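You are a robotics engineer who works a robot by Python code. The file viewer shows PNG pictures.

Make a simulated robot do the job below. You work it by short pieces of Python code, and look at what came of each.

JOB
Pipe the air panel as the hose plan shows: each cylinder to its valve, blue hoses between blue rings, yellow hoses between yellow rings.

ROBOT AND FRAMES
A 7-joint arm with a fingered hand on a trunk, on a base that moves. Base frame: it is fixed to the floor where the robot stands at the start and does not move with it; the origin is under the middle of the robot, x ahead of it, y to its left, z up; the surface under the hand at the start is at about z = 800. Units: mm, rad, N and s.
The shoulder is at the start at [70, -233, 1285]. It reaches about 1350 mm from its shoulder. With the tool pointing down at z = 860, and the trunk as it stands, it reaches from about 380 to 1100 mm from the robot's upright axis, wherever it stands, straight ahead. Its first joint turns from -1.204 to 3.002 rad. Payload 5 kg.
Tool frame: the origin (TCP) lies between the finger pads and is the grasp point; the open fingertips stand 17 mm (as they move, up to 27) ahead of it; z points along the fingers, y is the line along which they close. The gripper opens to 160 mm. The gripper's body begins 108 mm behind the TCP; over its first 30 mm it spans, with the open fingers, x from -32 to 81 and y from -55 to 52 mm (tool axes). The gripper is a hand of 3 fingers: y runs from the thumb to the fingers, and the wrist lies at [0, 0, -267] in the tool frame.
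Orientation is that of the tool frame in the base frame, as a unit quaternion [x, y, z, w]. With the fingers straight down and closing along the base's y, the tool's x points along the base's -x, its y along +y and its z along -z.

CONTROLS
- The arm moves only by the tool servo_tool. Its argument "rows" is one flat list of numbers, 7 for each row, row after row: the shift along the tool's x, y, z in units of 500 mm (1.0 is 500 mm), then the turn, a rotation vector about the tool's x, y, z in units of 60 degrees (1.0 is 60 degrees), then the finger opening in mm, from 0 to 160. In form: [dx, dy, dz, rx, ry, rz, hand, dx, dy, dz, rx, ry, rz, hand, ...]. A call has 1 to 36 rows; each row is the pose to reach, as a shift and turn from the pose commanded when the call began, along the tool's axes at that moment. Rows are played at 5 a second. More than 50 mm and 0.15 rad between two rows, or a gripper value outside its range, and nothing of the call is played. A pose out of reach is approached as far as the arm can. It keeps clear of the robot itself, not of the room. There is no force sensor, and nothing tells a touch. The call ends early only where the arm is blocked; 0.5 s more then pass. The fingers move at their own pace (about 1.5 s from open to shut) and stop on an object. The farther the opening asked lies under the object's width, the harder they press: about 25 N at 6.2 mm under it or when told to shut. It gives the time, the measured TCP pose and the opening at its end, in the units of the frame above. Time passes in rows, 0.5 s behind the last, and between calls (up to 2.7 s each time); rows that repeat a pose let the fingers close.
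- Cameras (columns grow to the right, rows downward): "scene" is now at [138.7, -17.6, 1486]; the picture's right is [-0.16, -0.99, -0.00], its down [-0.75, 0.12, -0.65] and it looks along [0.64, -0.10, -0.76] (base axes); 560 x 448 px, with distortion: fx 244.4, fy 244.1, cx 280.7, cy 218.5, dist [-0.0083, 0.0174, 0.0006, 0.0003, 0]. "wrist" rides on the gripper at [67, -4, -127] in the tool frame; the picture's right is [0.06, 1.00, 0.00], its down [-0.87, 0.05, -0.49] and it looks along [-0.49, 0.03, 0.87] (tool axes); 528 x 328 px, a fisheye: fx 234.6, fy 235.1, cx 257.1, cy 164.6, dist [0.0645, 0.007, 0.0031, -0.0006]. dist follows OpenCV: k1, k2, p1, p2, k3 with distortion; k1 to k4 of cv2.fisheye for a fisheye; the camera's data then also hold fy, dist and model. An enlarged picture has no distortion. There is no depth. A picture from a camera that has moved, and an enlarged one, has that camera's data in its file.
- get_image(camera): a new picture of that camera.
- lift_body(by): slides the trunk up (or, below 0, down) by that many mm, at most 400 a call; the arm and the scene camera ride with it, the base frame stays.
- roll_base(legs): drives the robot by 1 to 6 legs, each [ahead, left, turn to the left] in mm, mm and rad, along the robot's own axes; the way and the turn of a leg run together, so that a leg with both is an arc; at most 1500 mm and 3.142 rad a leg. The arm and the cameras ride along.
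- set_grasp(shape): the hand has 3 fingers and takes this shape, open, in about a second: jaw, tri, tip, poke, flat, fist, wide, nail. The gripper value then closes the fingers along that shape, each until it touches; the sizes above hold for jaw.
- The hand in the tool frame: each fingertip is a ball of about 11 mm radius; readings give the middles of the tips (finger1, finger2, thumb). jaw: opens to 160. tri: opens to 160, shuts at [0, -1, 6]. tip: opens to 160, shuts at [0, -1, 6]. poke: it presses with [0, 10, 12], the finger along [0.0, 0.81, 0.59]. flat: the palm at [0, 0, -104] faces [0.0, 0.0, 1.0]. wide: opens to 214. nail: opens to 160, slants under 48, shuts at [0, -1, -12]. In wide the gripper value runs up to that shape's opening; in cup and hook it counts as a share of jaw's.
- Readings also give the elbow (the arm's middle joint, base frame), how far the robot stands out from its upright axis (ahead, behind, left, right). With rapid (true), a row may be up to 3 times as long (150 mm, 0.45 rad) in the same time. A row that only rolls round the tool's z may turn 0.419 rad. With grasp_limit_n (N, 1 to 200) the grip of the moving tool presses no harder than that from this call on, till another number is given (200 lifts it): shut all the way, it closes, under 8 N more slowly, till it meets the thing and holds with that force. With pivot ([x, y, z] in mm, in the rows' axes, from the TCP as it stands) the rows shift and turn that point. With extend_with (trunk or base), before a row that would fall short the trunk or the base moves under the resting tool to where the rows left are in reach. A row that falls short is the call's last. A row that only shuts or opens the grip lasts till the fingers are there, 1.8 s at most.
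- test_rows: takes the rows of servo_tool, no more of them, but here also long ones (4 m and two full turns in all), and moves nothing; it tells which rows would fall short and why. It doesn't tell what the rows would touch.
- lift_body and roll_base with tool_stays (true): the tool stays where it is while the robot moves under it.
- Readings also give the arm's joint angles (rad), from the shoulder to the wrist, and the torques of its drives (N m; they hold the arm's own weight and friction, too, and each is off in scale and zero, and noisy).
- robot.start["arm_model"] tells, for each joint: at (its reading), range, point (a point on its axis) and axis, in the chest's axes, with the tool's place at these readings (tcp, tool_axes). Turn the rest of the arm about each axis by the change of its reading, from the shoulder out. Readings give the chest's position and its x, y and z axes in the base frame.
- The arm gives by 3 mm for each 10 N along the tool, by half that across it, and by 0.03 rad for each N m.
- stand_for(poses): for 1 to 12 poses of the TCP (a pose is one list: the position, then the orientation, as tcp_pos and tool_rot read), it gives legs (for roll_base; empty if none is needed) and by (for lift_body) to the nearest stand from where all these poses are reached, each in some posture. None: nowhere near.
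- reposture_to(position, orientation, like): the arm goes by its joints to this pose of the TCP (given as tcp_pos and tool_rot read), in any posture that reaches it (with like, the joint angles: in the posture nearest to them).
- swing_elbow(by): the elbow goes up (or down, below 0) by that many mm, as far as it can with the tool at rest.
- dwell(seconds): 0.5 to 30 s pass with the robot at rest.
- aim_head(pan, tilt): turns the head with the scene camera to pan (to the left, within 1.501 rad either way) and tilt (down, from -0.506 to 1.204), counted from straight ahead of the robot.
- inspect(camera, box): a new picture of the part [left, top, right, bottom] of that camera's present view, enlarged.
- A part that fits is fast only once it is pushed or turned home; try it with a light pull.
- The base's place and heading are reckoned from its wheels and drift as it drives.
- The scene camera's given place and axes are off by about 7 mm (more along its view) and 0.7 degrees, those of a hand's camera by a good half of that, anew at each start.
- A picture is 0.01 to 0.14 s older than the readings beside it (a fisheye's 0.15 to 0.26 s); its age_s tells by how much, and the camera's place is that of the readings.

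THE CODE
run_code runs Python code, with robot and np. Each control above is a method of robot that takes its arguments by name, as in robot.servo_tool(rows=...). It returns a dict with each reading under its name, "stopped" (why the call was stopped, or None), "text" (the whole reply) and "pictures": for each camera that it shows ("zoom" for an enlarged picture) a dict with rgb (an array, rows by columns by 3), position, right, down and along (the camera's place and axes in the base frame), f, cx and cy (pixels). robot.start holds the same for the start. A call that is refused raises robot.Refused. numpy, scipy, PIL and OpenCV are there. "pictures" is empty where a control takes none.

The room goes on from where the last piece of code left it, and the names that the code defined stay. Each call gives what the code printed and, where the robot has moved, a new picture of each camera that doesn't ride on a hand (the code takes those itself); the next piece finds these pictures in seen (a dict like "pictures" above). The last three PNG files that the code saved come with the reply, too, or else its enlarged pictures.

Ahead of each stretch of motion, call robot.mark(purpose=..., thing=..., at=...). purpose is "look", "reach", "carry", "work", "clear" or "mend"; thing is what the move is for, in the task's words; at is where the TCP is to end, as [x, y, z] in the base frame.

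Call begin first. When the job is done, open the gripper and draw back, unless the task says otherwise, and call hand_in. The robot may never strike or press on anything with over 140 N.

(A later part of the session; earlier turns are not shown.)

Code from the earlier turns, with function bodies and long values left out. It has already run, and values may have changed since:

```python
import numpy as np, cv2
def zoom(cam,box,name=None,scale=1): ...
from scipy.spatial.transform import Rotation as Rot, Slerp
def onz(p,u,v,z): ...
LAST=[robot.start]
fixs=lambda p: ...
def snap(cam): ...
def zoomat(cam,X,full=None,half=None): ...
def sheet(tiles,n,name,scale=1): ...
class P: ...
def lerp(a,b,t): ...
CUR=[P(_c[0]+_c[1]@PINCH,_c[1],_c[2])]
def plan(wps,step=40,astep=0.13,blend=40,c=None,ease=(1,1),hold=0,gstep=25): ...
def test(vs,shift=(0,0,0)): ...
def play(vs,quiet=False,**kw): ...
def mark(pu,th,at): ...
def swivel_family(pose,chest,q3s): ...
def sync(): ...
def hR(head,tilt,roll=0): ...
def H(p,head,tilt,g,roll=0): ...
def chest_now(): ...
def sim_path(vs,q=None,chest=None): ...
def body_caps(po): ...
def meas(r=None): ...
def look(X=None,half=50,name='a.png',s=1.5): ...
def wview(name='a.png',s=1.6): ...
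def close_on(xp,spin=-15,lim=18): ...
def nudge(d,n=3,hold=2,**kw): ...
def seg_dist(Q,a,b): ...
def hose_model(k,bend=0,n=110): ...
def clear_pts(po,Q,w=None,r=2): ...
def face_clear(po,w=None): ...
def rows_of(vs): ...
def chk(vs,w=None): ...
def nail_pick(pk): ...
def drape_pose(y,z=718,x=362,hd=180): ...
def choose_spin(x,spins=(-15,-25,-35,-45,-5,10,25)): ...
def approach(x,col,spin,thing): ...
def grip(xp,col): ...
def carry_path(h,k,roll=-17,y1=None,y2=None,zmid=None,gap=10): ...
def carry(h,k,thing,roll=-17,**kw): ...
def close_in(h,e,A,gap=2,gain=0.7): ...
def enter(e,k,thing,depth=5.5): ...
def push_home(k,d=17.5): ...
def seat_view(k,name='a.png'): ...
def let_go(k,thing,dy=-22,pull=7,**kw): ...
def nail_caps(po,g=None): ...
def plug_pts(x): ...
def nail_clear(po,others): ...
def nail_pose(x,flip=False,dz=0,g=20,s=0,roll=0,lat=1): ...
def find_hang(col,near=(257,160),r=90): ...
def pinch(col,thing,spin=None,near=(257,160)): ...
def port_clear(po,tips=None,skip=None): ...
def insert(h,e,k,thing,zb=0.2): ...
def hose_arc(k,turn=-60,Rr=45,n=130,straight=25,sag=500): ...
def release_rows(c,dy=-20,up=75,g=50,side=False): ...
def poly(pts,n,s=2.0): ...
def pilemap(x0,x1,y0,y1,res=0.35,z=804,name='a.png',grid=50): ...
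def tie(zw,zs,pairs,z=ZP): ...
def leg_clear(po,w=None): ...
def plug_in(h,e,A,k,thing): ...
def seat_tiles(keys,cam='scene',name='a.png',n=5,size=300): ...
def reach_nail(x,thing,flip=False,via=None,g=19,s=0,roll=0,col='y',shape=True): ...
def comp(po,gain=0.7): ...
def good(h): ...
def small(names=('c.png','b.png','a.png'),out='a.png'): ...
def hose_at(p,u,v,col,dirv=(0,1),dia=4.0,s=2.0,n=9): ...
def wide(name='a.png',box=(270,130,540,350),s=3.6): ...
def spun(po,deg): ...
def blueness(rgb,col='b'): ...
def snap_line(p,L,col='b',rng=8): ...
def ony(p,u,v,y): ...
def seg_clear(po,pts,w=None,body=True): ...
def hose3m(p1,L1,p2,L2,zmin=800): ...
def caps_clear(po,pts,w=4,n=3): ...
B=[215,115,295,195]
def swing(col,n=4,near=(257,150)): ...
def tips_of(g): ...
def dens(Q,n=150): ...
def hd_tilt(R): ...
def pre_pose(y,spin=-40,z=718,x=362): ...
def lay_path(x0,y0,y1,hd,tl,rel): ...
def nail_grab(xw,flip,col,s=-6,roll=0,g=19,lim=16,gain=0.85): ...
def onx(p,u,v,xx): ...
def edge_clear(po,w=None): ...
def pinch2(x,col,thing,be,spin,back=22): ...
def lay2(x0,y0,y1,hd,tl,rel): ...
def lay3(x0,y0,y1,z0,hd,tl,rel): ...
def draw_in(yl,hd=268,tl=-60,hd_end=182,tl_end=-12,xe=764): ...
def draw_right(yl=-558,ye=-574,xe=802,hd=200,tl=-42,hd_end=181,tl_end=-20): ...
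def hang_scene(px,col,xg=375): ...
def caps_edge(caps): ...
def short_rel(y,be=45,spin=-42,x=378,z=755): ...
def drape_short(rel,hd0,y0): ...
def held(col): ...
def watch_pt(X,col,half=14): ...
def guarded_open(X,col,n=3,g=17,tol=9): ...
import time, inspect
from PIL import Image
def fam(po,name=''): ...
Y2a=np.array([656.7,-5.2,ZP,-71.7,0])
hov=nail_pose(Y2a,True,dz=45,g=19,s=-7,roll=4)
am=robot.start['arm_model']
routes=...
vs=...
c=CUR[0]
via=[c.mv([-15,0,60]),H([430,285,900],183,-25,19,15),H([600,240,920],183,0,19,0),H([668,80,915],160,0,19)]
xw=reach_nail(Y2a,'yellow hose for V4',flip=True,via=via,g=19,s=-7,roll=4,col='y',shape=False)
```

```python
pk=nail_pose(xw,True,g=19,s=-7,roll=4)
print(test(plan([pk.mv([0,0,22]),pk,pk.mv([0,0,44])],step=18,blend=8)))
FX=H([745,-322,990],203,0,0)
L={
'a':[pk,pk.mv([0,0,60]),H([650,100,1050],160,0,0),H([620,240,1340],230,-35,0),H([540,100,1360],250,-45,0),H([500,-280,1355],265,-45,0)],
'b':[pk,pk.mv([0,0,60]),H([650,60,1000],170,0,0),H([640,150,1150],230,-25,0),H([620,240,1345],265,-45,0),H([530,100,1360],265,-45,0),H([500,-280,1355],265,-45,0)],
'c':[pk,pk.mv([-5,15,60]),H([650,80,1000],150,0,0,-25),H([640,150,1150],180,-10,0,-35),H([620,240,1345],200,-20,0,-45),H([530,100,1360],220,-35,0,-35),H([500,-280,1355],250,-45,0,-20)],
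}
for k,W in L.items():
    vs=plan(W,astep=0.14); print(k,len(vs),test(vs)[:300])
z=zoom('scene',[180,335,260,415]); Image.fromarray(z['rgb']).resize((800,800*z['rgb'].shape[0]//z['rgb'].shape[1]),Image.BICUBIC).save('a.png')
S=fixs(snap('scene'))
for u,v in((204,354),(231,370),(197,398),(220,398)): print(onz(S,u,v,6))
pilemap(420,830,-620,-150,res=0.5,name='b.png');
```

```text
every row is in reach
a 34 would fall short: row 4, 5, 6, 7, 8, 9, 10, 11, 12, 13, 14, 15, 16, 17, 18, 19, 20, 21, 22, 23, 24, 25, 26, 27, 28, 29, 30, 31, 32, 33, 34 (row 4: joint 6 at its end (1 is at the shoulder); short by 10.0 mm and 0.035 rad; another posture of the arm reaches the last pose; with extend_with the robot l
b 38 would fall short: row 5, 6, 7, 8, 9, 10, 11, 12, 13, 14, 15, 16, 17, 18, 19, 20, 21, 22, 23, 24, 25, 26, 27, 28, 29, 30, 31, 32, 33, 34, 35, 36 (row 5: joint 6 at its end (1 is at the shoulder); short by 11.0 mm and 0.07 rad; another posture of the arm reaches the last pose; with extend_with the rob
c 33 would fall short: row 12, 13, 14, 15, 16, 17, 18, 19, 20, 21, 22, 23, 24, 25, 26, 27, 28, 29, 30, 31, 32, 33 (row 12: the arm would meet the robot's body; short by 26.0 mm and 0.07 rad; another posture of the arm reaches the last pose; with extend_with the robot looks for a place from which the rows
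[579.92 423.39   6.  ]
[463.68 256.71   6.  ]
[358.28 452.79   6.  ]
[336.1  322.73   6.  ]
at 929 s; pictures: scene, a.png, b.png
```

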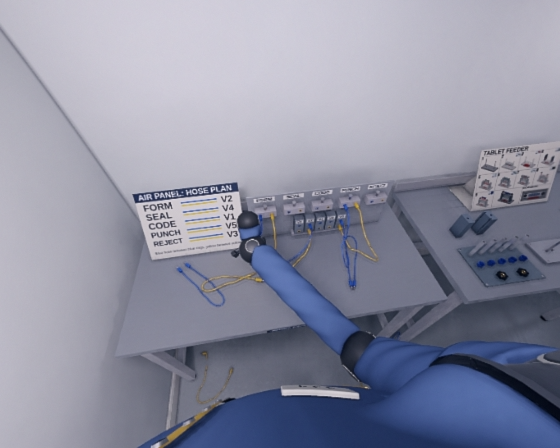

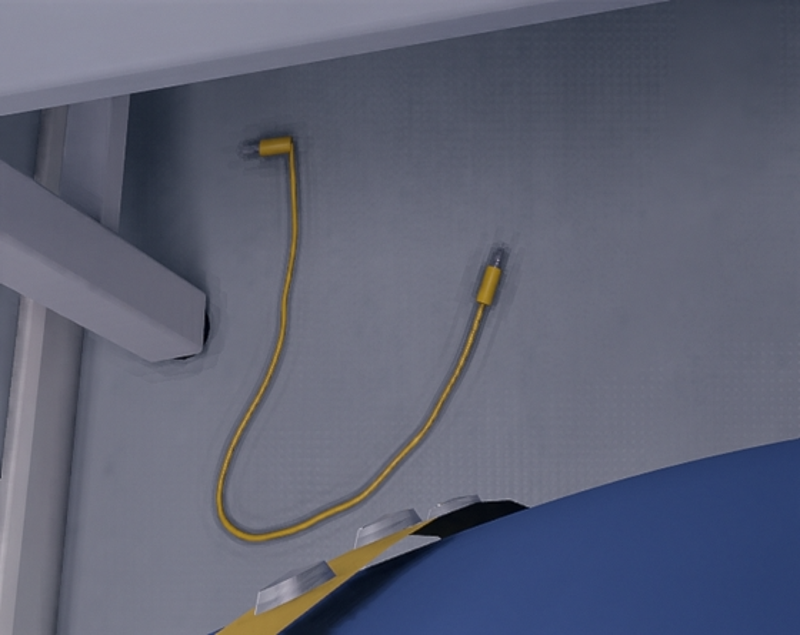

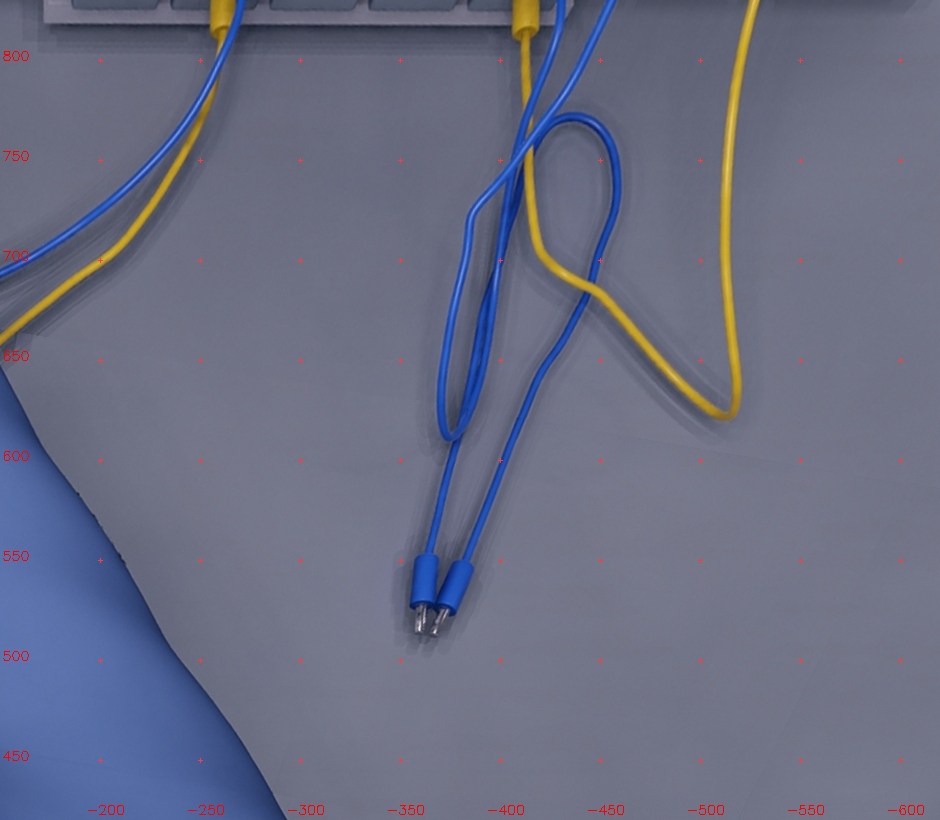

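```python
def Hl(p,head,lean,az,g=0):
    """vertical hand of the given heading, leaned so that the fingers point toward azimuth az"""
    ax=np.array([np.sin(np.radians(az)),-np.cos(np.radians(az)),0])
    return P(np.array(p,float),Rot.from_rotvec(ax*np.radians(lean)).as_matrix()@hR(head,0),g)
print(Hl([0,0,0],108,30,0).R[:,2])
import itertools
res=[]
t0=time.time()
for yl,l1,l2,az in itertools.product((200,120),(20,35),(35,55),(0,40)):
    W=[pk,pk.mv([-3,10,50]),Hl([645,yl*0.3,980],140,l1*0.8,az),Hl([640,yl*0.7,1130],175,(l1+l2)/2,az),Hl([630,yl,1345],200,l2,az),Hl([540,yl-130,1360],200,l2,az*0.7),Hl([500,-280,1355],200,l2,az*0.3)]
    vs=plan(W,astep=0.14); t=test(vs); print(yl,l1,l2,az,len(vs),t[:60],t[t.find('('):t.find('(')+90] if '(' in t else '')
print(time.time()-t0)
Image.fromarray(robot.get_image(camera='wrist')['pictures']['wrist']['rgb'][::4,::4]).save('s.png')
```

```text
[ 0.5   0.   -0.87]
200 20 35 0 31 would fall short: row 11, 12, 13, 14, 15, 16, 17, 18, 19, 20 (row 11: joint 6 at its end (1 is at the shoulder); short by 21.0 mm and 0.07 rad; the las
200 20 35 40 31 would fall short: row 14, 15, 16, 17, 18, 19, 20, 21, 22, 23 (row 14: the arm would meet the robot's body; short by 23.0 mm and 0.052 rad; the last pos
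200 20 55 0 32 would fall short: row 14, 15, 16, 17, 18, 19, 20, 21, 22, 23 (row 14: joint 6 at its end (1 is at the shoulder); short by 10.0 mm and 0.017 rad; the la
200 20 55 40 32 would fall short: row 21, 22, 23, 24, 25, 26, 27, 28, 29, 30 (row 21: joint 4 at its end (1 is at the shoulder); short by 41.0 mm and 0.052 rad; the la
200 35 35 0 32 would fall short: row 14, 15, 16, 17, 18, 19, 20, 21, 22, 23 (row 14: joint 6 at its end (1 is at the shoulder); short by 32.0 mm and 0.07 rad; the las
200 35 35 40 32 would fall short: row 16, 17, 18, 19, 20, 21, 22, 23, 24, 25 (row 16: the arm would meet the robot's body; short by 15.0 mm and 0.035 rad; the last pos
200 35 55 0 32 would fall short: row 15, 16, 17, 18, 19, 20, 21, 22, 23, 24 (row 15: joint 6 at its end (1 is at the shoulder); short by 6.0 mm and 0.017 rad; the las
200 35 55 40 32 would fall short: row 21, 22, 23, 24, 25, 26, 27, 28, 29, 30 (row 21: joint 4 at its end (1 is at the shoulder); short by 31.0 mm and 0.035 rad; the la
120 20 35 0 29 would fall short: row 11, 12, 13, 14, 15, 16, 17, 18, 19, 20 (row 11: joint 6 at its end (1 is at the shoulder); short by 14.0 mm and 0.052 rad; the la
120 20 35 40 29 would fall short: row 13, 14, 15, 16, 17, 18, 19, 20, 21, 22 (row 13: the arm would meet the robot's body; short by 12.0 mm and 0.035 rad; the last pos
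120 20 55 0 29 would fall short: row 14, 15, 16, 17, 18, 19, 20, 21, 22, 23 (row 14: joint 6 at its end (1 is at the shoulder); short by 13.0 mm and 0.035 rad; the la
120 20 55 40 30 would fall short: row 19, 20, 21, 22, 23, 24, 25, 26, 27, 28 (row 19: joint 4 at its end (1 is at the shoulder); short by 9.0 mm and 0.017 rad; the las
120 35 35 0 30 would fall short: row 14, 15, 16, 17, 18, 19, 20, 21, 22, 23 (row 14: joint 6 at its end (1 is at the shoulder); short by 26.0 mm and 0.052 rad; the la
120 35 35 40 30 would fall short: row 16, 17, 18, 19, 20, 21, 22, 23, 24, 25 (row 16: joint 6 at its end (1 is at the shoulder); short by 38.0 mm and 0.07 rad; the las
120 35 55 0 30 would fall short: row 16, 17, 18, 19, 20, 21, 22, 23, 24, 25 (row 16: joint 6 at its end (1 is at the shoulder); short by 27.0 mm and 0.052 rad; the la
120 35 55 40 30 would fall short: row 20, 21, 22, 23, 24, 25, 26, 27, 28, 29 (row 20: joint 4 at its end (1 is at the shoulder); short by 40.0 mm and 0.052 rad; the la
10.36586856842041
at 929 s; pictures: scene, s.png
```

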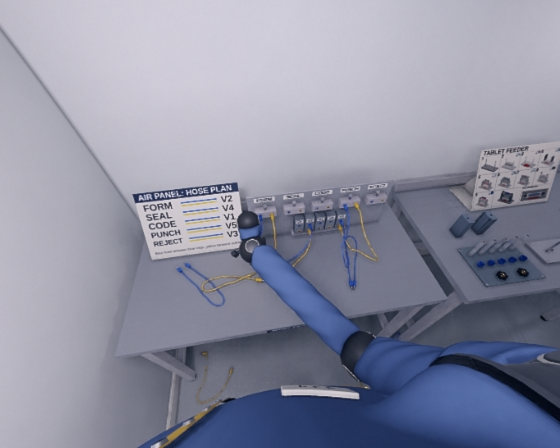

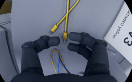

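```python
ch=chest_now()
for nm,po in(('hover',CUR[0]),('lean',Hl([650,40,950],140,25,20))):
    print(nm)
    for q,o,e in swivel_family(po,ch,np.arange(-2.3,0.1,0.2)): print('  ',q,o,np.round(e))
for yl,xl,l1,l2,az in itertools.product((200,110),(700,750),(25,),(40,55),(20,40)):
    W=[pk,pk.mv([-3,10,50]),Hl([660,yl*0.3,980],140,l1*0.8,az),Hl([xl-30,yl*0.7,1130],175,(l1+l2)/2,az),Hl([xl,yl,1345],200,l2,az),Hl([620,yl-200,1360],200,l2,az*0.7),Hl([520,-280,1355],200,l2*0.7,az*0.3)]
    vs=plan(W,astep=0.14); t=test(vs); print(yl,xl,l1,l2,az,len(vs),t[:t.find('(')][-40:] if '(' in t else t,t[t.find('('):t.find('(')+70] if '(' in t else '')
Image.fromarray(robot.get_image(camera='wrist')['pictures']['wrist']['rgb'][::4,::4]).save('s.png')
```

```text
hover
   [ 1.48  0.29 -2.3   1.68 -0.86 -0.1   2.61] True [ 610. -368. 1466.]
   [ 1.35  0.39 -2.1   1.68 -1.02 -0.21  2.53] True [ 583. -414. 1403.]
   [ 1.2   0.45 -1.9   1.68 -1.16 -0.33  2.47] True [ 551. -443. 1341.]
   [ 1.05  0.48 -1.7   1.68 -1.29 -0.44  2.42] True [ 514. -458. 1281.]
   [ 0.9   0.48 -1.5   1.68 -1.42 -0.56  2.39] True [ 475. -460. 1223.]
   [ 0.75  0.46 -1.3   1.68 -1.56 -0.68  2.38] True [ 431. -449. 1168.]
   [ 0.61  0.41 -1.1   1.68  1.42 -2.34 -0.75] True [ 385. -425. 1116.]
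   [ 0.47  0.32 -0.9   1.68  1.22 -2.21 -0.7 ] True [ 335. -384. 1067.]
   [ 0.34  0.21 -0.7   1.68  0.92 -2.08 -0.56] True [ 282. -324. 1027.]
   [ 0.23  0.05 -0.5   1.68  0.44 -1.97 -0.26] True [ 231. -242. 1001.]
   [ 0.15 -0.14 -0.3   1.68 -0.24 -1.95  0.23] True [ 189. -142.  997.]
   [ 0.11 -0.35 -0.1   1.68 -0.84 -2.05  0.63] True [ 163.  -35. 1021.]
lean
   [ 1.57  0.36 -2.3   2.03 -0.7  -0.71  2.17] True [ 604. -403. 1512.]
   [ 1.4   0.47 -2.1   2.03 -0.83 -0.78  2.06] True [ 573. -458. 1434.]
   [ 1.23  0.54 -1.9   2.03 -0.94 -0.86  1.97] True [ 536. -490. 1361.]
   [ 1.05  0.57 -1.7   2.03 -1.05 -0.93  1.89] True [ 494. -506. 1293.]
   [ 0.88  0.58 -1.5   2.03 -1.15 -1.01  1.83] True [ 448. -508. 1228.]
   [ 0.7   0.55 -1.3   2.03 -1.26 -1.09  1.76] True [ 397. -496. 1167.]
   [ 0.53  0.49 -1.1   2.03 -1.38 -1.18  1.71] True [ 341. -469. 1108.]
   [ 0.36  0.4  -0.9   2.03 -1.54 -1.29  1.67] True [ 277. -422. 1053.]
   [ 0.2   0.25 -0.7   2.03  1.32 -1.73 -1.41] True [ 207. -347. 1006.]
   [ 0.06  0.04 -0.5   2.03 -0.1  -1.63 -0.26] True [ 133. -237.  981.]
   [-0.06 -0.24 -0.3   2.03 -1.42 -1.77  0.74] True [ 72. -91. 995.]
   [-0.13 -0.55 -0.1   2.03  1.39 -1.19 -2.41] True [  45.   63. 1061.]
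200 700 25 40 20 32  23, 24, 25, 26, 27, 28, 29, 30, 31, 32  (row 17: joint 6 at its end (1 is at the shoulder); short by 6.0 mm an
200 700 25 40 40 32  23, 24, 25, 26, 27, 28, 29, 30, 31, 32  (row 18: the arm would meet the robot's body; short by 26.0 mm and 0.0
200 700 25 55 20 32  23, 24, 25, 26, 27, 28, 29, 30, 31, 32  (row 23: joint 4 at its end (1 is at the shoulder); short by 23.0 mm a
200 700 25 55 40 32  23, 24, 25, 26, 27, 28, 29, 30, 31, 32  (row 23: joint 4 at its end (1 is at the shoulder); short by 29.0 mm a
200 750 25 40 20 32  23, 24, 25, 26, 27, 28, 29, 30, 31, 32  (row 18: joint 6 at its end (1 is at the shoulder); short by 6.0 mm an
200 750 25 40 40 32  23, 24, 25, 26, 27, 28, 29, 30, 31, 32  (row 18: the arm would meet the robot's body; short by 3.0 mm and 0.0 
200 750 25 55 20 32  23, 24, 25, 26, 27, 28, 29, 30, 31, 32  (row 23: joint 4 at its end (1 is at the shoulder); short by 11.0 mm a
200 750 25 55 40 32  23, 24, 25, 26, 27, 28, 29, 30, 31, 32  (row 23: joint 4 at its end (1 is at the shoulder); short by 17.0 mm a
110 700 25 40 20 29  20, 21, 22, 23, 24, 25, 26, 27, 28, 29  (row 16: joint 6 at its end (1 is at the shoulder); short by 18.0 mm a
110 700 25 40 40 29  20, 21, 22, 23, 24, 25, 26, 27, 28, 29  (row 16: the arm would meet the robot's body; short by 34.0 mm and 0.0
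110 700 25 55 20 30  row 22, 23, 24, 25, 26, 27, 28, 29, 30  (row 22: joint 4 at its end (1 is at the shoulder); short by 40.0 mm a
110 700 25 55 40 30  row 22, 23, 24, 25, 26, 27, 28, 29, 30  (row 22: the arm would meet the robot's body; short by 33.0 mm and 0.0
110 750 25 40 20 30  21, 22, 23, 24, 25, 26, 27, 28, 29, 30  (row 18: joint 6 at its end (1 is at the shoulder); short by 31.0 mm a
110 750 25 40 40 30  21, 22, 23, 24, 25, 26, 27, 28, 29, 30  (row 17: the arm would meet the robot's body; short by 27.0 mm and 0.0
110 750 25 55 20 30  row 22, 23, 24, 25, 26, 27, 28, 29, 30  (row 22: joint 4 at its end (1 is at the shoulder); short by 21.0 mm a
110 750 25 55 40 30  row 22, 23, 24, 25, 26, 27, 28, 29, 30  (row 22: the arm would meet the robot's body; short by 12.0 mm and 0.0
at 929 s; pictures: scene, s.png
```

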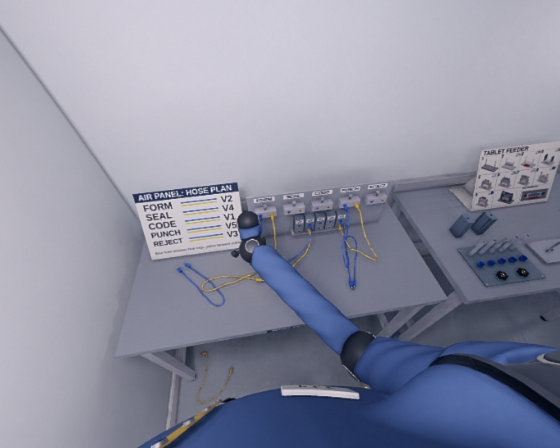

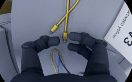

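```python
rng=np.random.default_rng(1); import re
def first_bad(t):
    m=re.search(r'\(row (\d+): ([^;]*);',t); return (int(m.group(1)),m.group(2)[:22]) if m else (99,'')
def route(pr):
    yl,xl,l1,l2,l3,az,h3,l4=pr
    return [pk,pk.mv([-3,10,50]),Hl([660,yl*0.3,980],140,l1,az),Hl([xl-20,yl*0.7,1130],175,l2,az),Hl([xl,yl,1345],h3,l3,az),Hl([580,yl-200,1360],h3,l4,az*0.7),Hl([500,-280,1355],h3,l4*0.7,az*0.3)]
out=[]; t0=time.time()
while time.time()-t0<50:
    pr=[rng.uniform(120,230),rng.uniform(620,740),rng.uniform(25,45),rng.uniform(35,60),rng.uniform(15,50),rng.uniform(0,45),rng.uniform(190,230),rng.uniform(5,40)]
    vs=plan(route(pr),astep=0.14); fb=first_bad(test(vs)); out.append((fb[0]/min(36,len(vs)),fb,len(vs),np.round(pr)))
out.sort(key=lambda o:-o[0])
for o in out[:14]: print(o[1:])
Image.fromarray(robot.get_image(camera='wrist')['pictures']['wrist']['rgb'][::4,::4]).save('s.png')
```

```text
((30, 'joint 4 at its end (1 '), 33, array([182., 667.,  41.,  50.,  45.,  33., 214.,  15.]))
((30, 'joint 4 at its end (1 '), 33, array([149., 706.,  44.,  54.,  40.,  33., 222.,  14.]))
((26, 'joint 3, 4 at its end '), 32, array([122., 656.,  45.,  42.,  45.,  27., 222.,  27.]))
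((27, 'joint 4, 5 at its end '), 34, array([229., 707.,  42.,  36.,  39.,  20., 207.,  30.]))
((24, 'joint 4, 5 at its end '), 31, array([122., 679.,  44.,  42.,  41.,  20., 198.,  37.]))
((20, 'joint 6 at its end (1 '), 32, array([151., 658.,  31.,  49.,  49.,  35., 222.,  32.]))
((20, 'joint 6 at its end (1 '), 32, array([157., 725.,  33.,  37.,  47.,  28., 195.,   9.]))
((20, 'joint 6 at its end (1 '), 33, array([191., 722.,  37.,  42.,  44.,  23., 210.,  31.]))
((20, 'joint 6 at its end (1 '), 33, array([212., 626.,  42.,  55.,  47.,  30., 196.,  20.]))
((19, 'joint 6 at its end (1 '), 32, array([132., 696.,  33.,  53.,  38.,  19., 225.,  27.]))
((19, 'joint 6 at its end (1 '), 32, array([142., 739.,  40.,  44.,  37.,  17., 205.,  23.]))
((19, 'joint 6 at its end (1 '), 32, array([162., 738.,  33.,  42.,  43.,  21., 201.,  15.]))
((20, 'joint 6 at its end (1 '), 34, array([189., 716.,  43.,  58.,  47.,   4., 205.,  21.]))
((18, 'joint 6 at its end (1 '), 31, array([135., 687.,  36.,  38.,  40.,  25., 207.,  37.]))
at 929 s; pictures: scene, s.png
```

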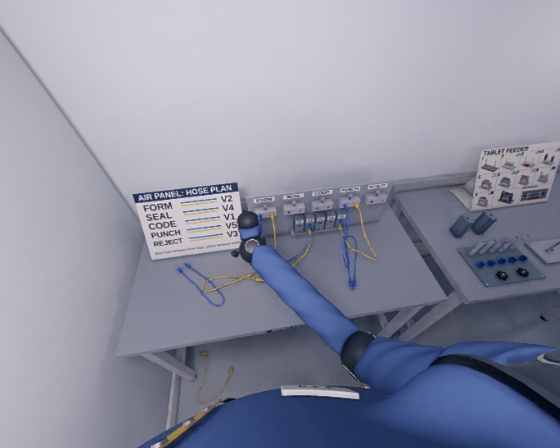

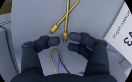

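```python
FX=H([735,-322,992],203,0,0)
def route(pr):
    yl,xl,l1,l2,l3,az,h3,l4,xd,l5=pr
    return [pk,pk.mv([-3,10,50]),Hl([660,yl*0.3,980],140,l1,az),Hl([xl-20,yl*0.7,1130],175,l2,az),Hl([xl,yl,1350],h3,l3,az),Hl([xd,30,1355],h3,l4,az*0.7),Hl([xd+20,-80,1280],h3,l5,az*0.5),Hl([660,-260,1110],205,l5*0.5,0),FX]
out=[]; t0=time.time()
while time.time()-t0<45:
    pr=np.array([182,667,42,51,43,33,216,20,540,10])+rng.normal(size=10)*[20,20,2,3,3,3,6,6,15,6]
    vs=plan(route(pr),astep=0.14); fb=first_bad(test(vs)); out.append((fb[0]/min(36,len(vs)),fb,len(vs),np.round(pr)))
out.sort(key=lambda o:-o[0])
for o in out[:14]: print(o[1:])
print(len(out),sum(o[1][0]==99 for o in out))
Image.fromarray(robot.get_image(camera='wrist')['pictures']['wrist']['rgb'][::4,::4]).save('s.png')
```

```text
((99, ''), 39, array([215., 641.,  40.,  51.,  45.,  34., 220.,  14., 554.,  13.]))
((99, ''), 40, array([163., 682.,  42.,  54.,  44.,  30., 217.,  27., 523.,   7.]))
((99, ''), 39, array([167., 637.,  44.,  55.,  45.,  34., 216.,  21., 529.,  15.]))
((99, ''), 39, array([196., 685.,  42.,  45.,  38.,  29., 215.,  22., 550.,   8.]))
((99, ''), 40, array([220., 675.,  43.,  57.,  43.,  32., 208.,  17., 573.,   1.]))
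((99, ''), 38, array([144., 658.,  44.,  48.,  42.,  32., 220.,  21., 546.,  14.]))
((99, ''), 39, array([183., 689.,  41.,  47.,  38.,  28., 213.,  26., 543.,   6.]))
((99, ''), 39, array([161., 656.,  41.,  49.,  39.,  32., 222.,   7., 536.,  -3.]))
((99, ''), 40, array([160., 697.,  43.,  55.,  41.,  32., 221.,   4., 524.,  16.]))
((99, ''), 40, array([191., 687.,  41.,  53.,  41.,  29., 206.,  17., 532.,   6.]))
((99, ''), 39, array([213., 672.,  41.,  51.,  40.,  34., 216.,  23., 554.,  20.]))
((99, ''), 39, array([174., 688.,  40.,  48.,  41.,  30., 222.,  26., 559.,  10.]))
((99, ''), 39, array([171., 645.,  44.,  53.,  47.,  33., 208.,  18., 522.,  13.]))
((99, ''), 40, array([206., 673.,  41.,  50.,  44.,  29., 217.,  21., 532.,   7.]))
41 19
at 929 s; pictures: scene, s.png
```

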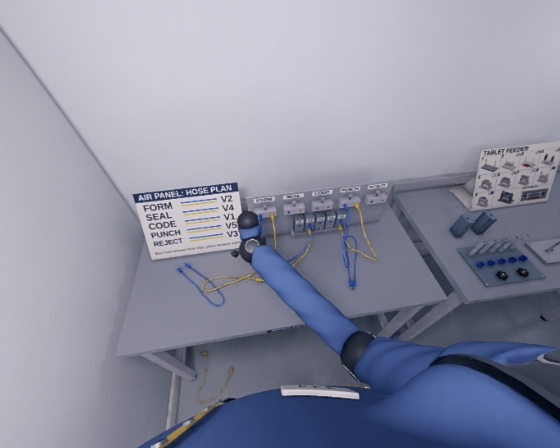

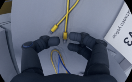

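```python
def nail_grab2(xw,flip,col,s=-7,roll=0,g=19,lim=18,lift=(6,14,22,32,44),dz=0):
    w0=nail_pose(xw,flip,g=g,s=s,roll=roll,dz=dz); e=meas()[0]-CUR[0].p; pk=w0.mv(-e*[0.6,0.6,0.6])
    play(plan([pk.mv([0,0,20]),pk.mv([0,0,4])],step=18,blend=8,gstep=6),quiet=True)
    e=meas()[0]-CUR[0].p; pk=w0.mv(-e*[0.9,0.9,0.7])
    play([lerp(CUR[0],pk,0.6),pk],quiet=True); print('off',meas()[0]-w0.p,'w',LAST[0]['gripper_width'])
    t0=zoom('wrist',B)['rgb']
    play([pk.mv([0,0,0],g=0)],grasp_limit_n=5,quiet=True); t1=zoom('wrist',B)['rgb']
    play([pk.mv([0,0,d],g=0) for d in lift],grasp_limit_n=lim,quiet=True); t2=zoom('wrist',B)['rgb']
    sheet([cv2.resize(t,(400,400)) for t in(t0,t1,t2)],3,'b.png'); print('w',LAST[0]['gripper_width'],LAST[0]['fingertips'])
nail_grab2(xw,True,'y',s=-7,roll=4,lim=18)
held('y'); wview('a.png',1.4)
```

```text
off [-1.   -1.27  0.08] w 18.4
w 0.1 [[15.3, 5.2, -12.1], [-14.9, 12.0, -11.4], [0.0, -13.7, -13.2]]
held frac 0.09 w 0.1
at 935 s; pictures: scene, b.png, a.png
```

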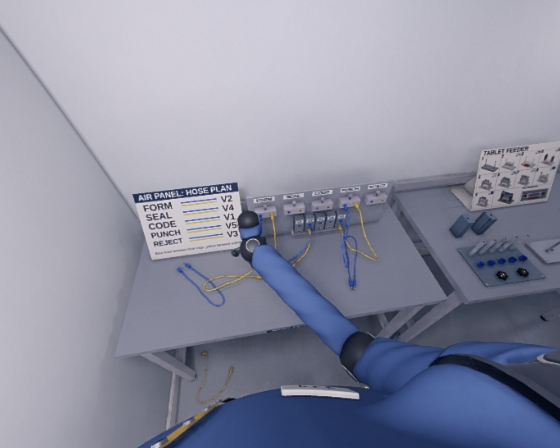

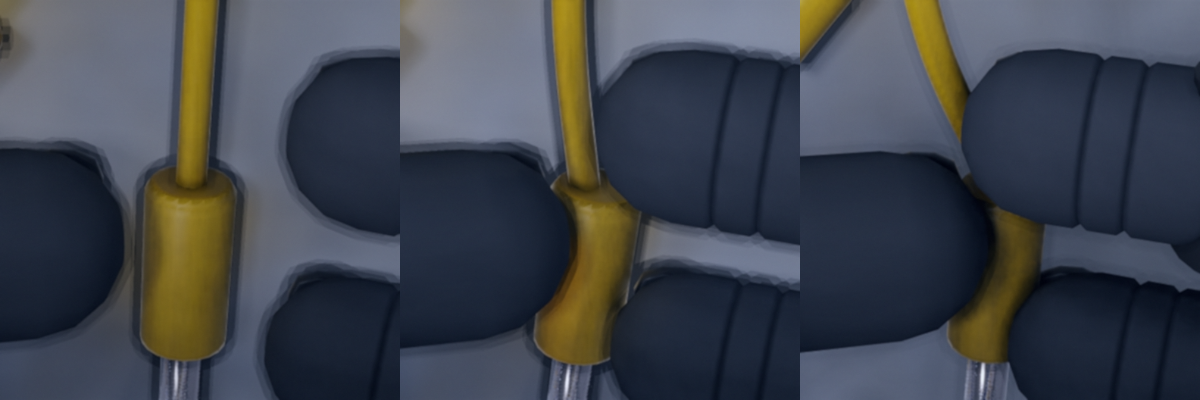

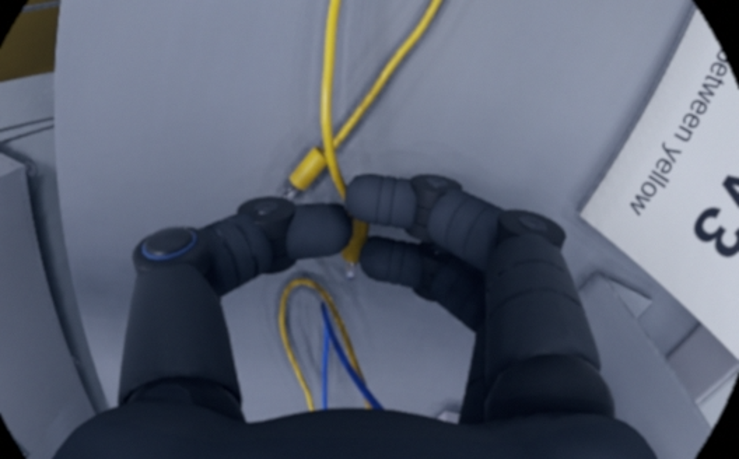

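```python
pr=[195,660,43,52,44,32,217,20,540,10]
W=route(pr)[2:]
vs=plan([CUR[0].mv([-3,10,12])]+W,astep=0.14); print(len(vs),test(vs)[:200])
vs1=plan([CUR[0].mv([-3,10,12])]+W[:3],astep=0.14); print(len(vs1),test(vs1)[:200])
if test(vs1).startswith('every'):
    mark('carry','yellow hose for V4',FX); play(vs1,grasp_limit_n=20); held('y')
wview('a.png',1.4); look(np.array([630,180,900]),70,'b.png',1.5)
```

```text
38 would fall short: row 14, 18, 19, 20, 21, 22, 23, 24, 25, 26, 27, 28, 29, 30, 31, 32, 33, 34, 35, 36 (row 14: the arm would meet the robot's body; short by 29.0 mm and 0.105 rad; another posture of th
20 would fall short: row 15 (row 15: the arm would meet the robot's body; short by 8.0 mm and 0.035 rad; another posture of the arm reaches the last pose; with extend_with the robot looks for a place fro
at 936 s; pictures: scene, a.png, b.png
```

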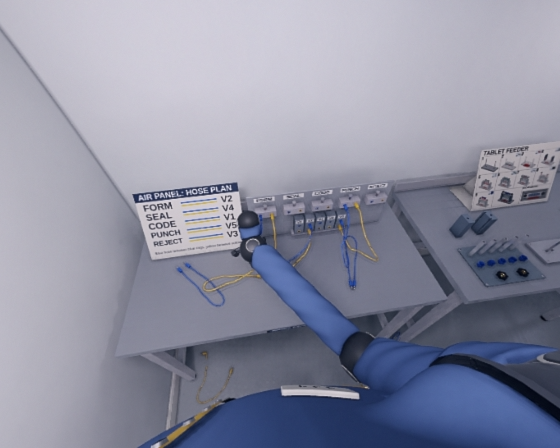

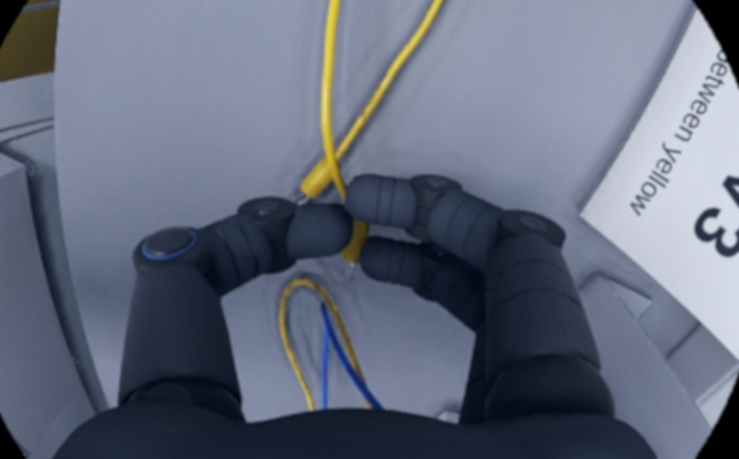

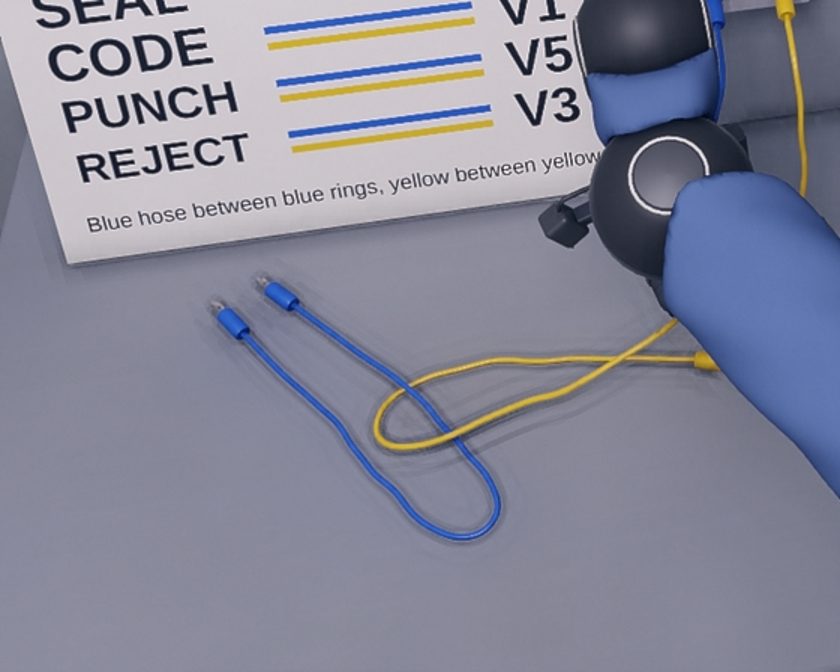

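```python
def route2(pr): return [CUR[0].mv([-3,10,12])]+route(pr)[2:]
out=[]; t0=time.time()
while time.time()-t0<50:
    pr=np.array([182,680,43,51,42,29,216,20,540,10])+rng.normal(size=10)*[20,20,3,4,3,3,6,6,12,6]
    W=route2(pr); vs1=plan(W[:4],astep=0.14); fb=first_bad(test(vs1))
    if fb[0]==99:
        vs=vs1+plan(W[4:],c=W[3],astep=0.14); fb2=first_bad(test(vs)); out.append((fb2[0],fb2,len(vs),np.round(pr)))
out.sort(key=lambda o:-o[0])
for o in out[:14]: print(o[1:])
Image.fromarray(robot.get_image(camera='wrist')['pictures']['wrist']['rgb'][::4,::4]).save('s.png')
```

```text
((19, 'joint 6 at its end (1 '), 41, array([181., 696.,  35.,  47.,  47.,  25., 214.,  24., 529.,  14.]))
((19, 'joint 6 at its end (1 '), 42, array([222., 675.,  44.,  54.,  46.,  25., 213.,  17., 536.,  -5.]))
((19, 'joint 6 at its end (1 '), 41, array([170., 675.,  47.,  49.,  47.,  26., 214.,  25., 537.,   5.]))
((19, 'joint 6 at its end (1 '), 41, array([197., 676.,  48.,  47.,  46.,  26., 215.,  22., 565.,  15.]))
((19, 'joint 6 at its end (1 '), 42, array([197., 682.,  46.,  52.,  46.,  28., 206.,  23., 538.,   4.]))
((19, 'joint 6 at its end (1 '), 41, array([200., 623.,  43.,  47.,  48.,  29., 212.,  17., 533.,  11.]))
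((19, 'joint 6 at its end (1 '), 41, array([194., 688.,  44.,  50.,  47.,  25., 216.,  17., 552.,  19.]))
((19, 'joint 6 at its end (1 '), 41, array([184., 698.,  39.,  58.,  43.,  27., 223.,  21., 554.,  24.]))
((19, 'joint 6 at its end (1 '), 40, array([186., 694.,  35.,  52.,  48.,  31., 219.,  22., 553.,   4.]))
((19, 'the arm would meet the'), 42, array([194., 694.,  42.,  54.,  45.,  29., 222.,  30., 541.,  10.]))
((19, 'joint 6 at its end (1 '), 43, array([169., 713.,  46.,  48.,  44.,  27., 226.,  16., 541.,  18.]))
((19, 'joint 6 at its end (1 '), 42, array([189., 708.,  42.,  49.,  45.,  25., 209.,  12., 538.,  12.]))
((18, 'joint 6 at its end (1 '), 42, array([207., 695.,  39.,  59.,  44.,  29., 216.,  18., 545.,  12.]))
((14, 'the arm would meet the'), 43, array([195., 685.,  44.,  50.,  43.,  30., 227.,  16., 540.,  12.]))
at 936 s; pictures: scene, s.png
```

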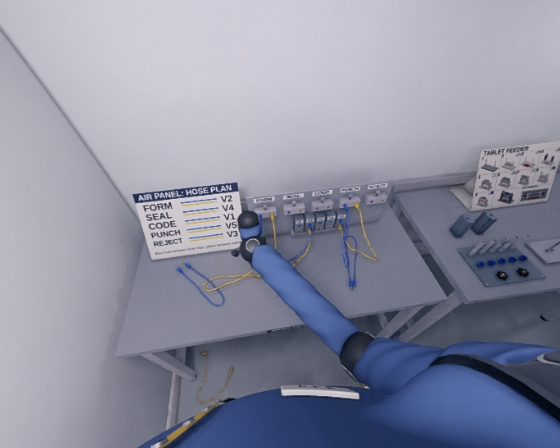

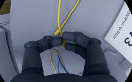

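```python
ch=chest_now(); print(LAST[0]['joint angles'],LAST[0]['elbow'])
pr=[197,676,46,50,46,26,215,22,545,10]; W=route2(pr)
for nm,po in(('low',W[1]),('mid',W[2]),('top',W[3])):
    print(nm,np.round(po.p))
    for q,o,e in swivel_family(po,ch,np.arange(-2.3,0.1,0.2)): print('  ',q,o,np.round(e))
Image.fromarray(robot.get_image(camera='wrist')['pictures']['wrist']['rgb'][::4,::4]).save('s.png')
```

```text
[0.26, 0.059, -0.628, 1.669, 0.569, -1.974, -0.257] [242.7, -245.9, 1005.7]
low [660.  59. 980.]
   [ 1.48  0.42 -2.3   2.11 -0.18 -1.08  1.73] True [ 588. -436. 1467.]
   [ 1.31  0.53 -2.1   2.11 -0.2  -1.1   1.52] True [ 548. -489. 1392.]
   [ 1.13  0.6  -1.9   2.11 -0.21 -1.12  1.34] True [ 502. -520. 1324.]
   [ 0.96  0.63 -1.7   2.11 -0.21 -1.13  1.16] True [ 454. -535. 1262.]
   [ 0.78  0.64 -1.5   2.11 -0.21 -1.15  0.99] True [ 403. -536. 1204.]
   [ 0.6   0.61 -1.3   2.11 -0.2  -1.16  0.8 ] True [ 349. -526. 1149.]
   [ 0.42  0.55 -1.1   2.11 -0.17 -1.18  0.59] True [ 288. -500. 1096.]
   [ 0.25  0.46 -0.9   2.11 -0.14 -1.19  0.35] True [ 221. -455. 1045.]
   [ 0.09  0.31 -0.7   2.11 -0.08 -1.21  0.05] True [ 146. -381. 1002.]
   [-0.06  0.1  -0.5   2.11 -0.01 -1.21 -0.34] True [  69. -269.  978.]
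   [-0.18 -0.19 -0.3   2.11  0.09 -1.21 -0.8 ] True [   5. -115.  993.]
   [-0.25 -0.53 -0.1   2.11  0.17 -1.18 -1.28] True [ -16.   53. 1062.]
mid [ 656.  138. 1130.]
   [ 1.77  0.23 -2.3   2.23 -0.61 -1.07  1.74] True [ 616. -331. 1627.]
   [ 1.57  0.37 -2.1   2.23 -0.7  -1.13  1.56] True [ 604. -404. 1521.]
   [ 1.37  0.45 -1.9   2.23 -0.76 -1.19  1.39] True [ 576. -446. 1424.]
   [ 1.17  0.49 -1.7   2.23 -0.8  -1.25  1.23] True [ 538. -466. 1335.]
   [ 0.97  0.5  -1.5   2.23 -0.82 -1.31  1.04] True [ 491. -469. 1252.]
   [ 0.76  0.47 -1.3   2.23 -0.78 -1.36  0.8 ] True [ 435. -454. 1174.]
   [ 0.56  0.4  -1.1   2.23 -0.63 -1.42  0.44] True [ 367. -419. 1100.]
   [ 0.36  0.27 -0.9   2.23 -0.16 -1.46 -0.28] True [ 285. -357. 1035.]
   [ 0.16  0.08 -0.7   2.23  0.55 -1.43 -1.3 ] True [ 186. -253.  989.]
   [-0.05 -0.22 -0.5   2.23  0.81 -1.33 -1.97] True [ 77. -92. 995.]
   [-0.26 -0.68 -0.3   2.23  0.75 -1.18 -2.45] True [  -5.  127. 1113.]
   [-0.53 -1.4  -0.1   2.22  0.45 -0.99 -3.01] True [  55.  322. 1442.]
top [ 676.  197. 1350.]
   [ 2.38  0.04 -2.3   2.21 -0.59 -0.48  1.41] True [ 474. -224. 1930.]
   [ 2.15  0.2  -2.1   2.21 -0.85 -0.56  1.3 ] True [ 545. -315. 1828.]
   [ 1.92  0.31 -1.9   2.21 -1.06 -0.65  1.23] True [ 585. -367. 1718.]
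   [ 1.7   0.35 -1.7   2.21 -1.26 -0.74  1.18] True [ 604. -392. 1607.]
   [ 1.48  0.36 -1.5   2.21 -1.46 -0.83  1.15] True [ 606. -395. 1496.]
   [ 1.26  0.32 -1.3   2.21  1.46 -2.22 -1.99] True [ 590. -377. 1385.]
   [ 1.04  0.24 -1.1   2.21  1.17 -2.12 -1.95] True [ 555. -334. 1275.]
   [ 0.81  0.09 -0.9   2.21  0.75 -2.02 -1.8 ] True [ 492. -256. 1170.]
   [ 0.56 -0.15 -0.7   2.21  0.06 -1.96 -1.45] True [ 389. -127. 1089.]
   [ 0.26 -0.57 -0.5   2.21 -0.93 -2.06 -0.96] True [ 222.   83. 1100.]
   [ 0.08 -0.97 -0.3   2.21 -1.48 -2.2  -0.92] False [  85.  319. 1430.]
   [-0.01 -1.37 -0.1   2.21  1.27 -0.79  2.13] False [ 132.  318. 1639.]
at 936 s; pictures: s.png
```

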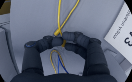

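```python
vs=plan(W[:2],astep=0.14); t=test(vs); print(t)
assert t.startswith('every')
mark('carry','yellow hose for V4',FX); play(vs,grasp_limit_n=20)
LAST[0]=robot.swing_elbow(by=350); print(LAST[0]['joint angles'],LAST[0]['elbow'],LAST[0]['stopped']); print(meas()[0]-CUR[0].p); held('y')
for l2,l3,l4 in((35,30,20),(25,20,10),(45,40,22)):
    W2=[Hl([650,140,1130],175,l2,28),Hl([640,200,1350],210,l3,28),Hl([545,30,1355],212,l4,20),Hl([560,-80,1280],210,10,10),Hl([660,-260,1110],205,5,0),FX]
    print(test(plan(W2[:2],astep=0.14))[:150],'|',test(plan(W2,astep=0.14))[:150])
wview('a.png',1.2)
```

```text
every row is in reach
t 939.3 n 10 pinch [657.46  63.26 977.56] err [-2.54  4.16 -2.44] [-0.04  0.07  0.22] w 0.1 q [-0.14 -0.06 -0.43  2.12  0.14 -1.2  -0.65] elb [  27. -186.  980.] 
[1.134, 0.578, -1.85, 2.117, -0.321, -1.136, 1.408] [507.4, -508.8, 1325.2] None
[-2.2   4.08 -0.07]
held frac 0.07 w 0.1
every row is in reach | every row is in reach
every row is in reach | every row is in reach
every row is in reach | every row is in reach
at 946 s; pictures: scene, a.png
```

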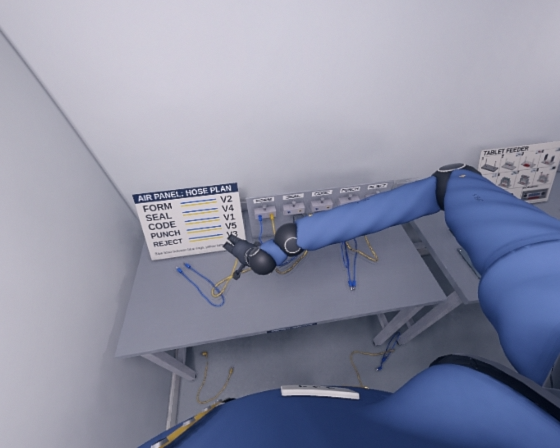

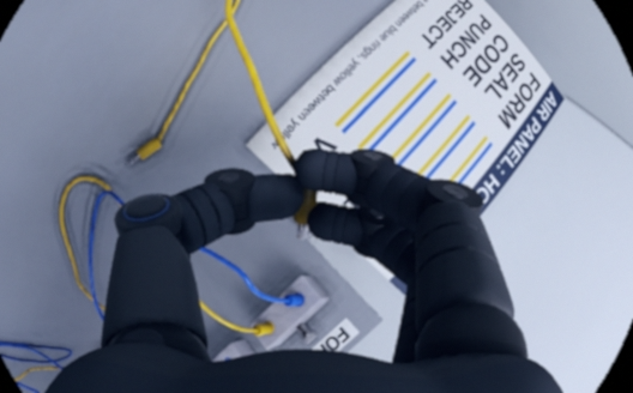

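```python
sync()
W2=[Hl([650,140,1130],175,35,28),Hl([640,200,1350],210,30,28),Hl([545,30,1355],212,20,20),Hl([560,-80,1280],210,10,10),Hl([660,-260,1110],205,5,0),FX]
vs=plan(W2[:2],astep=0.14); assert test(vs).startswith('every')
play(vs); held('y'); wview('a.png',1.3); look(np.array([630,180,950]),80,'b.png',1.5)
```

```text
t 951.7 n 13 pinch [ 640.89  200.31 1349.18] err [ 0.89  0.31 -0.82] [ 0.04 -0.08 -0.3 ] w 0.1 q [ 2.04  0.14 -1.75  2.11 -1.2  -0.18  1.47] elb [ 578. -277. 1792.] 
held frac 0.06 w 0.1
at 952 s; pictures: scene, a.png, b.png
```

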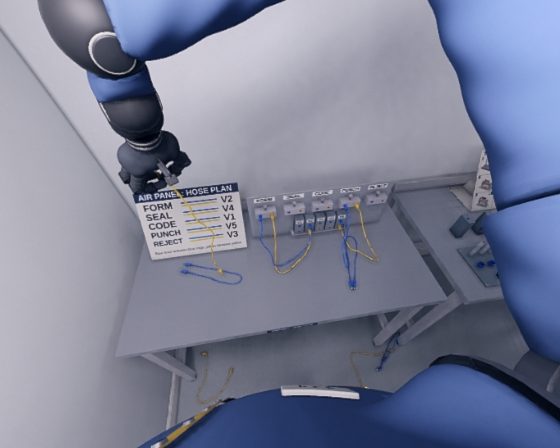

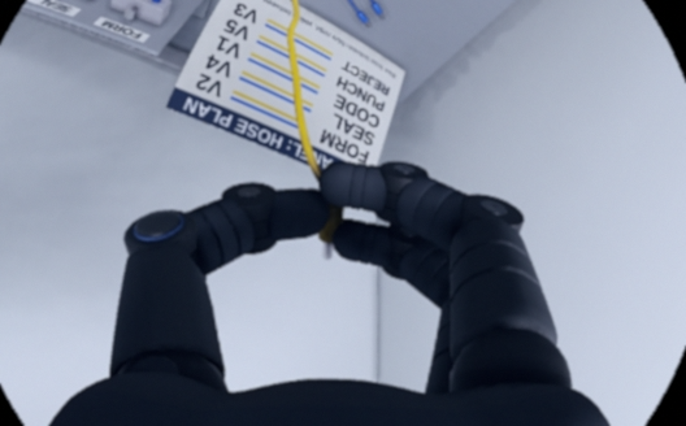

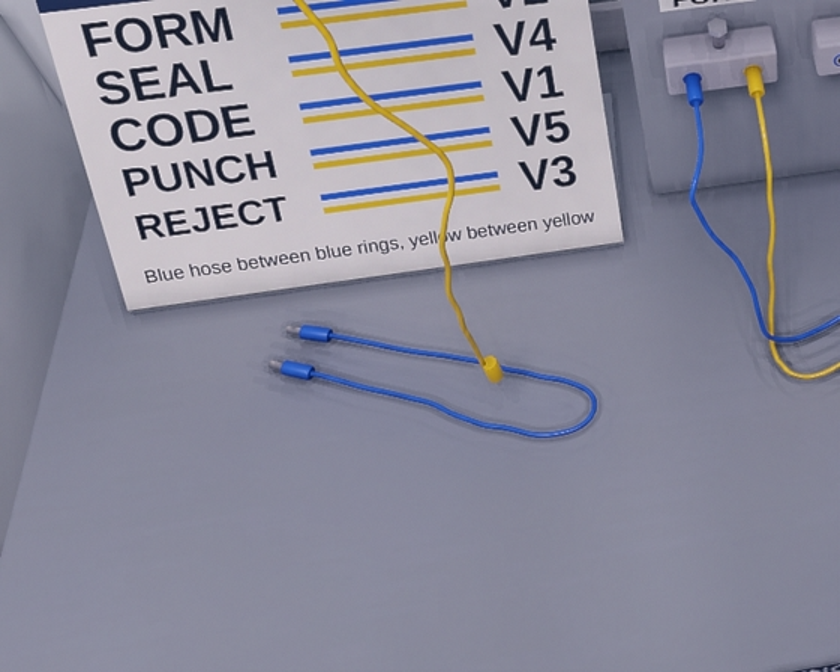

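```python
FX=H([740,-322,992],195,0,0)
vs=plan([Hl([545,60,1335],208,20,20),Hl([555,-60,1275],206,10,10),Hl([660,-250,1100],200,5,0),FX],astep=0.14,hold=2); t=test(vs); print(t); assert t.startswith('every')
print('face',min(805.6-max(a[0],b[0])-r for a,b,r in nail_caps(FX,0)+body_caps(FX)))
play(vs); held('y'); wview('a.png',1.6); z=zoom('wrist',[215,125,305,215]); Image.fromarray((255*(z['rgb']/255.)**0.7).astype(np.uint8)).resize((800,800*z['rgb'].shape[0]//z['rgb'].shape[1]),Image.BICUBIC).save('b.png')
print(LAST[0]['fingertips'])
```

```text
every row is in reach
face 15.96296694843727
t 959.9 n 23 pinch [ 738.84 -322.91  991.38] err [-1.16 -0.91 -0.62] [-0.    0.01 -0.  ] w 0.1 q [ 1.68  0.77 -2.17  1.76 -1.04 -0.03  0.7 ] elb [ 495. -601. 1572.] 
held frac 0.09 w 0.1
[[15.2, 4.0, -12.7], [-15.0, 11.2, -11.2], [0.1, -13.2, -13.1]]
at 961 s; pictures: scene, a.png, b.png
```

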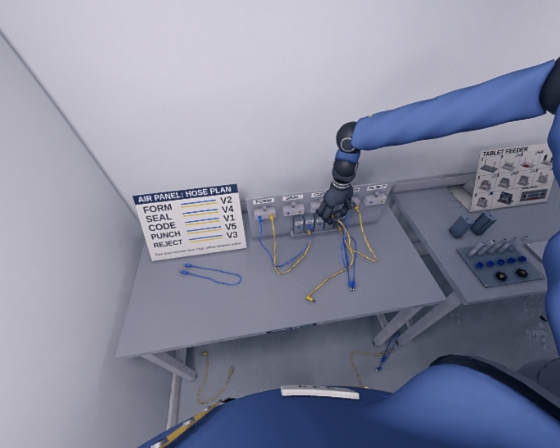

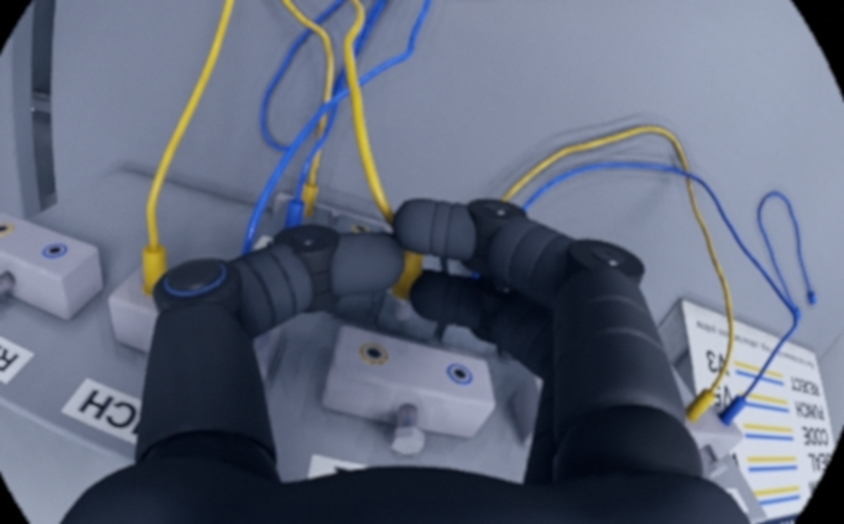

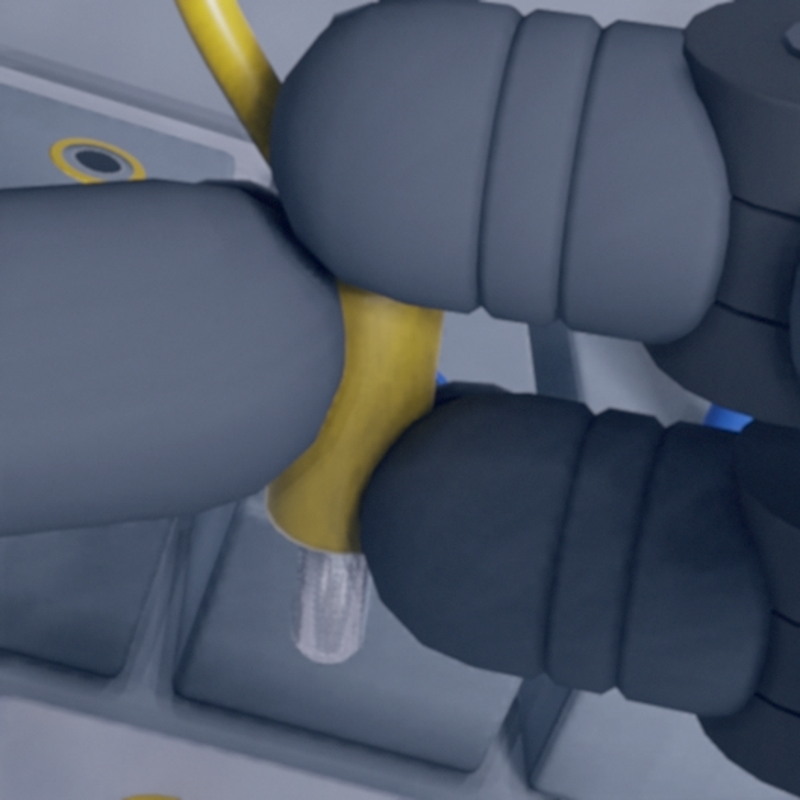

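```python
p,Rm=meas(); X=p+Rm@np.array([-7,-1,-7.])
z=zoomat('scene',X,half=14); im=(255*(z['rgb']/255.)**0.75).astype(np.uint8); Image.fromarray(im).resize((840,672),Image.BICUBIC).save('a.png')
look(np.array([600,-280,830]),55,'b.png',1.5)
```

```text
at 964 s; pictures: a.png, b.png
```

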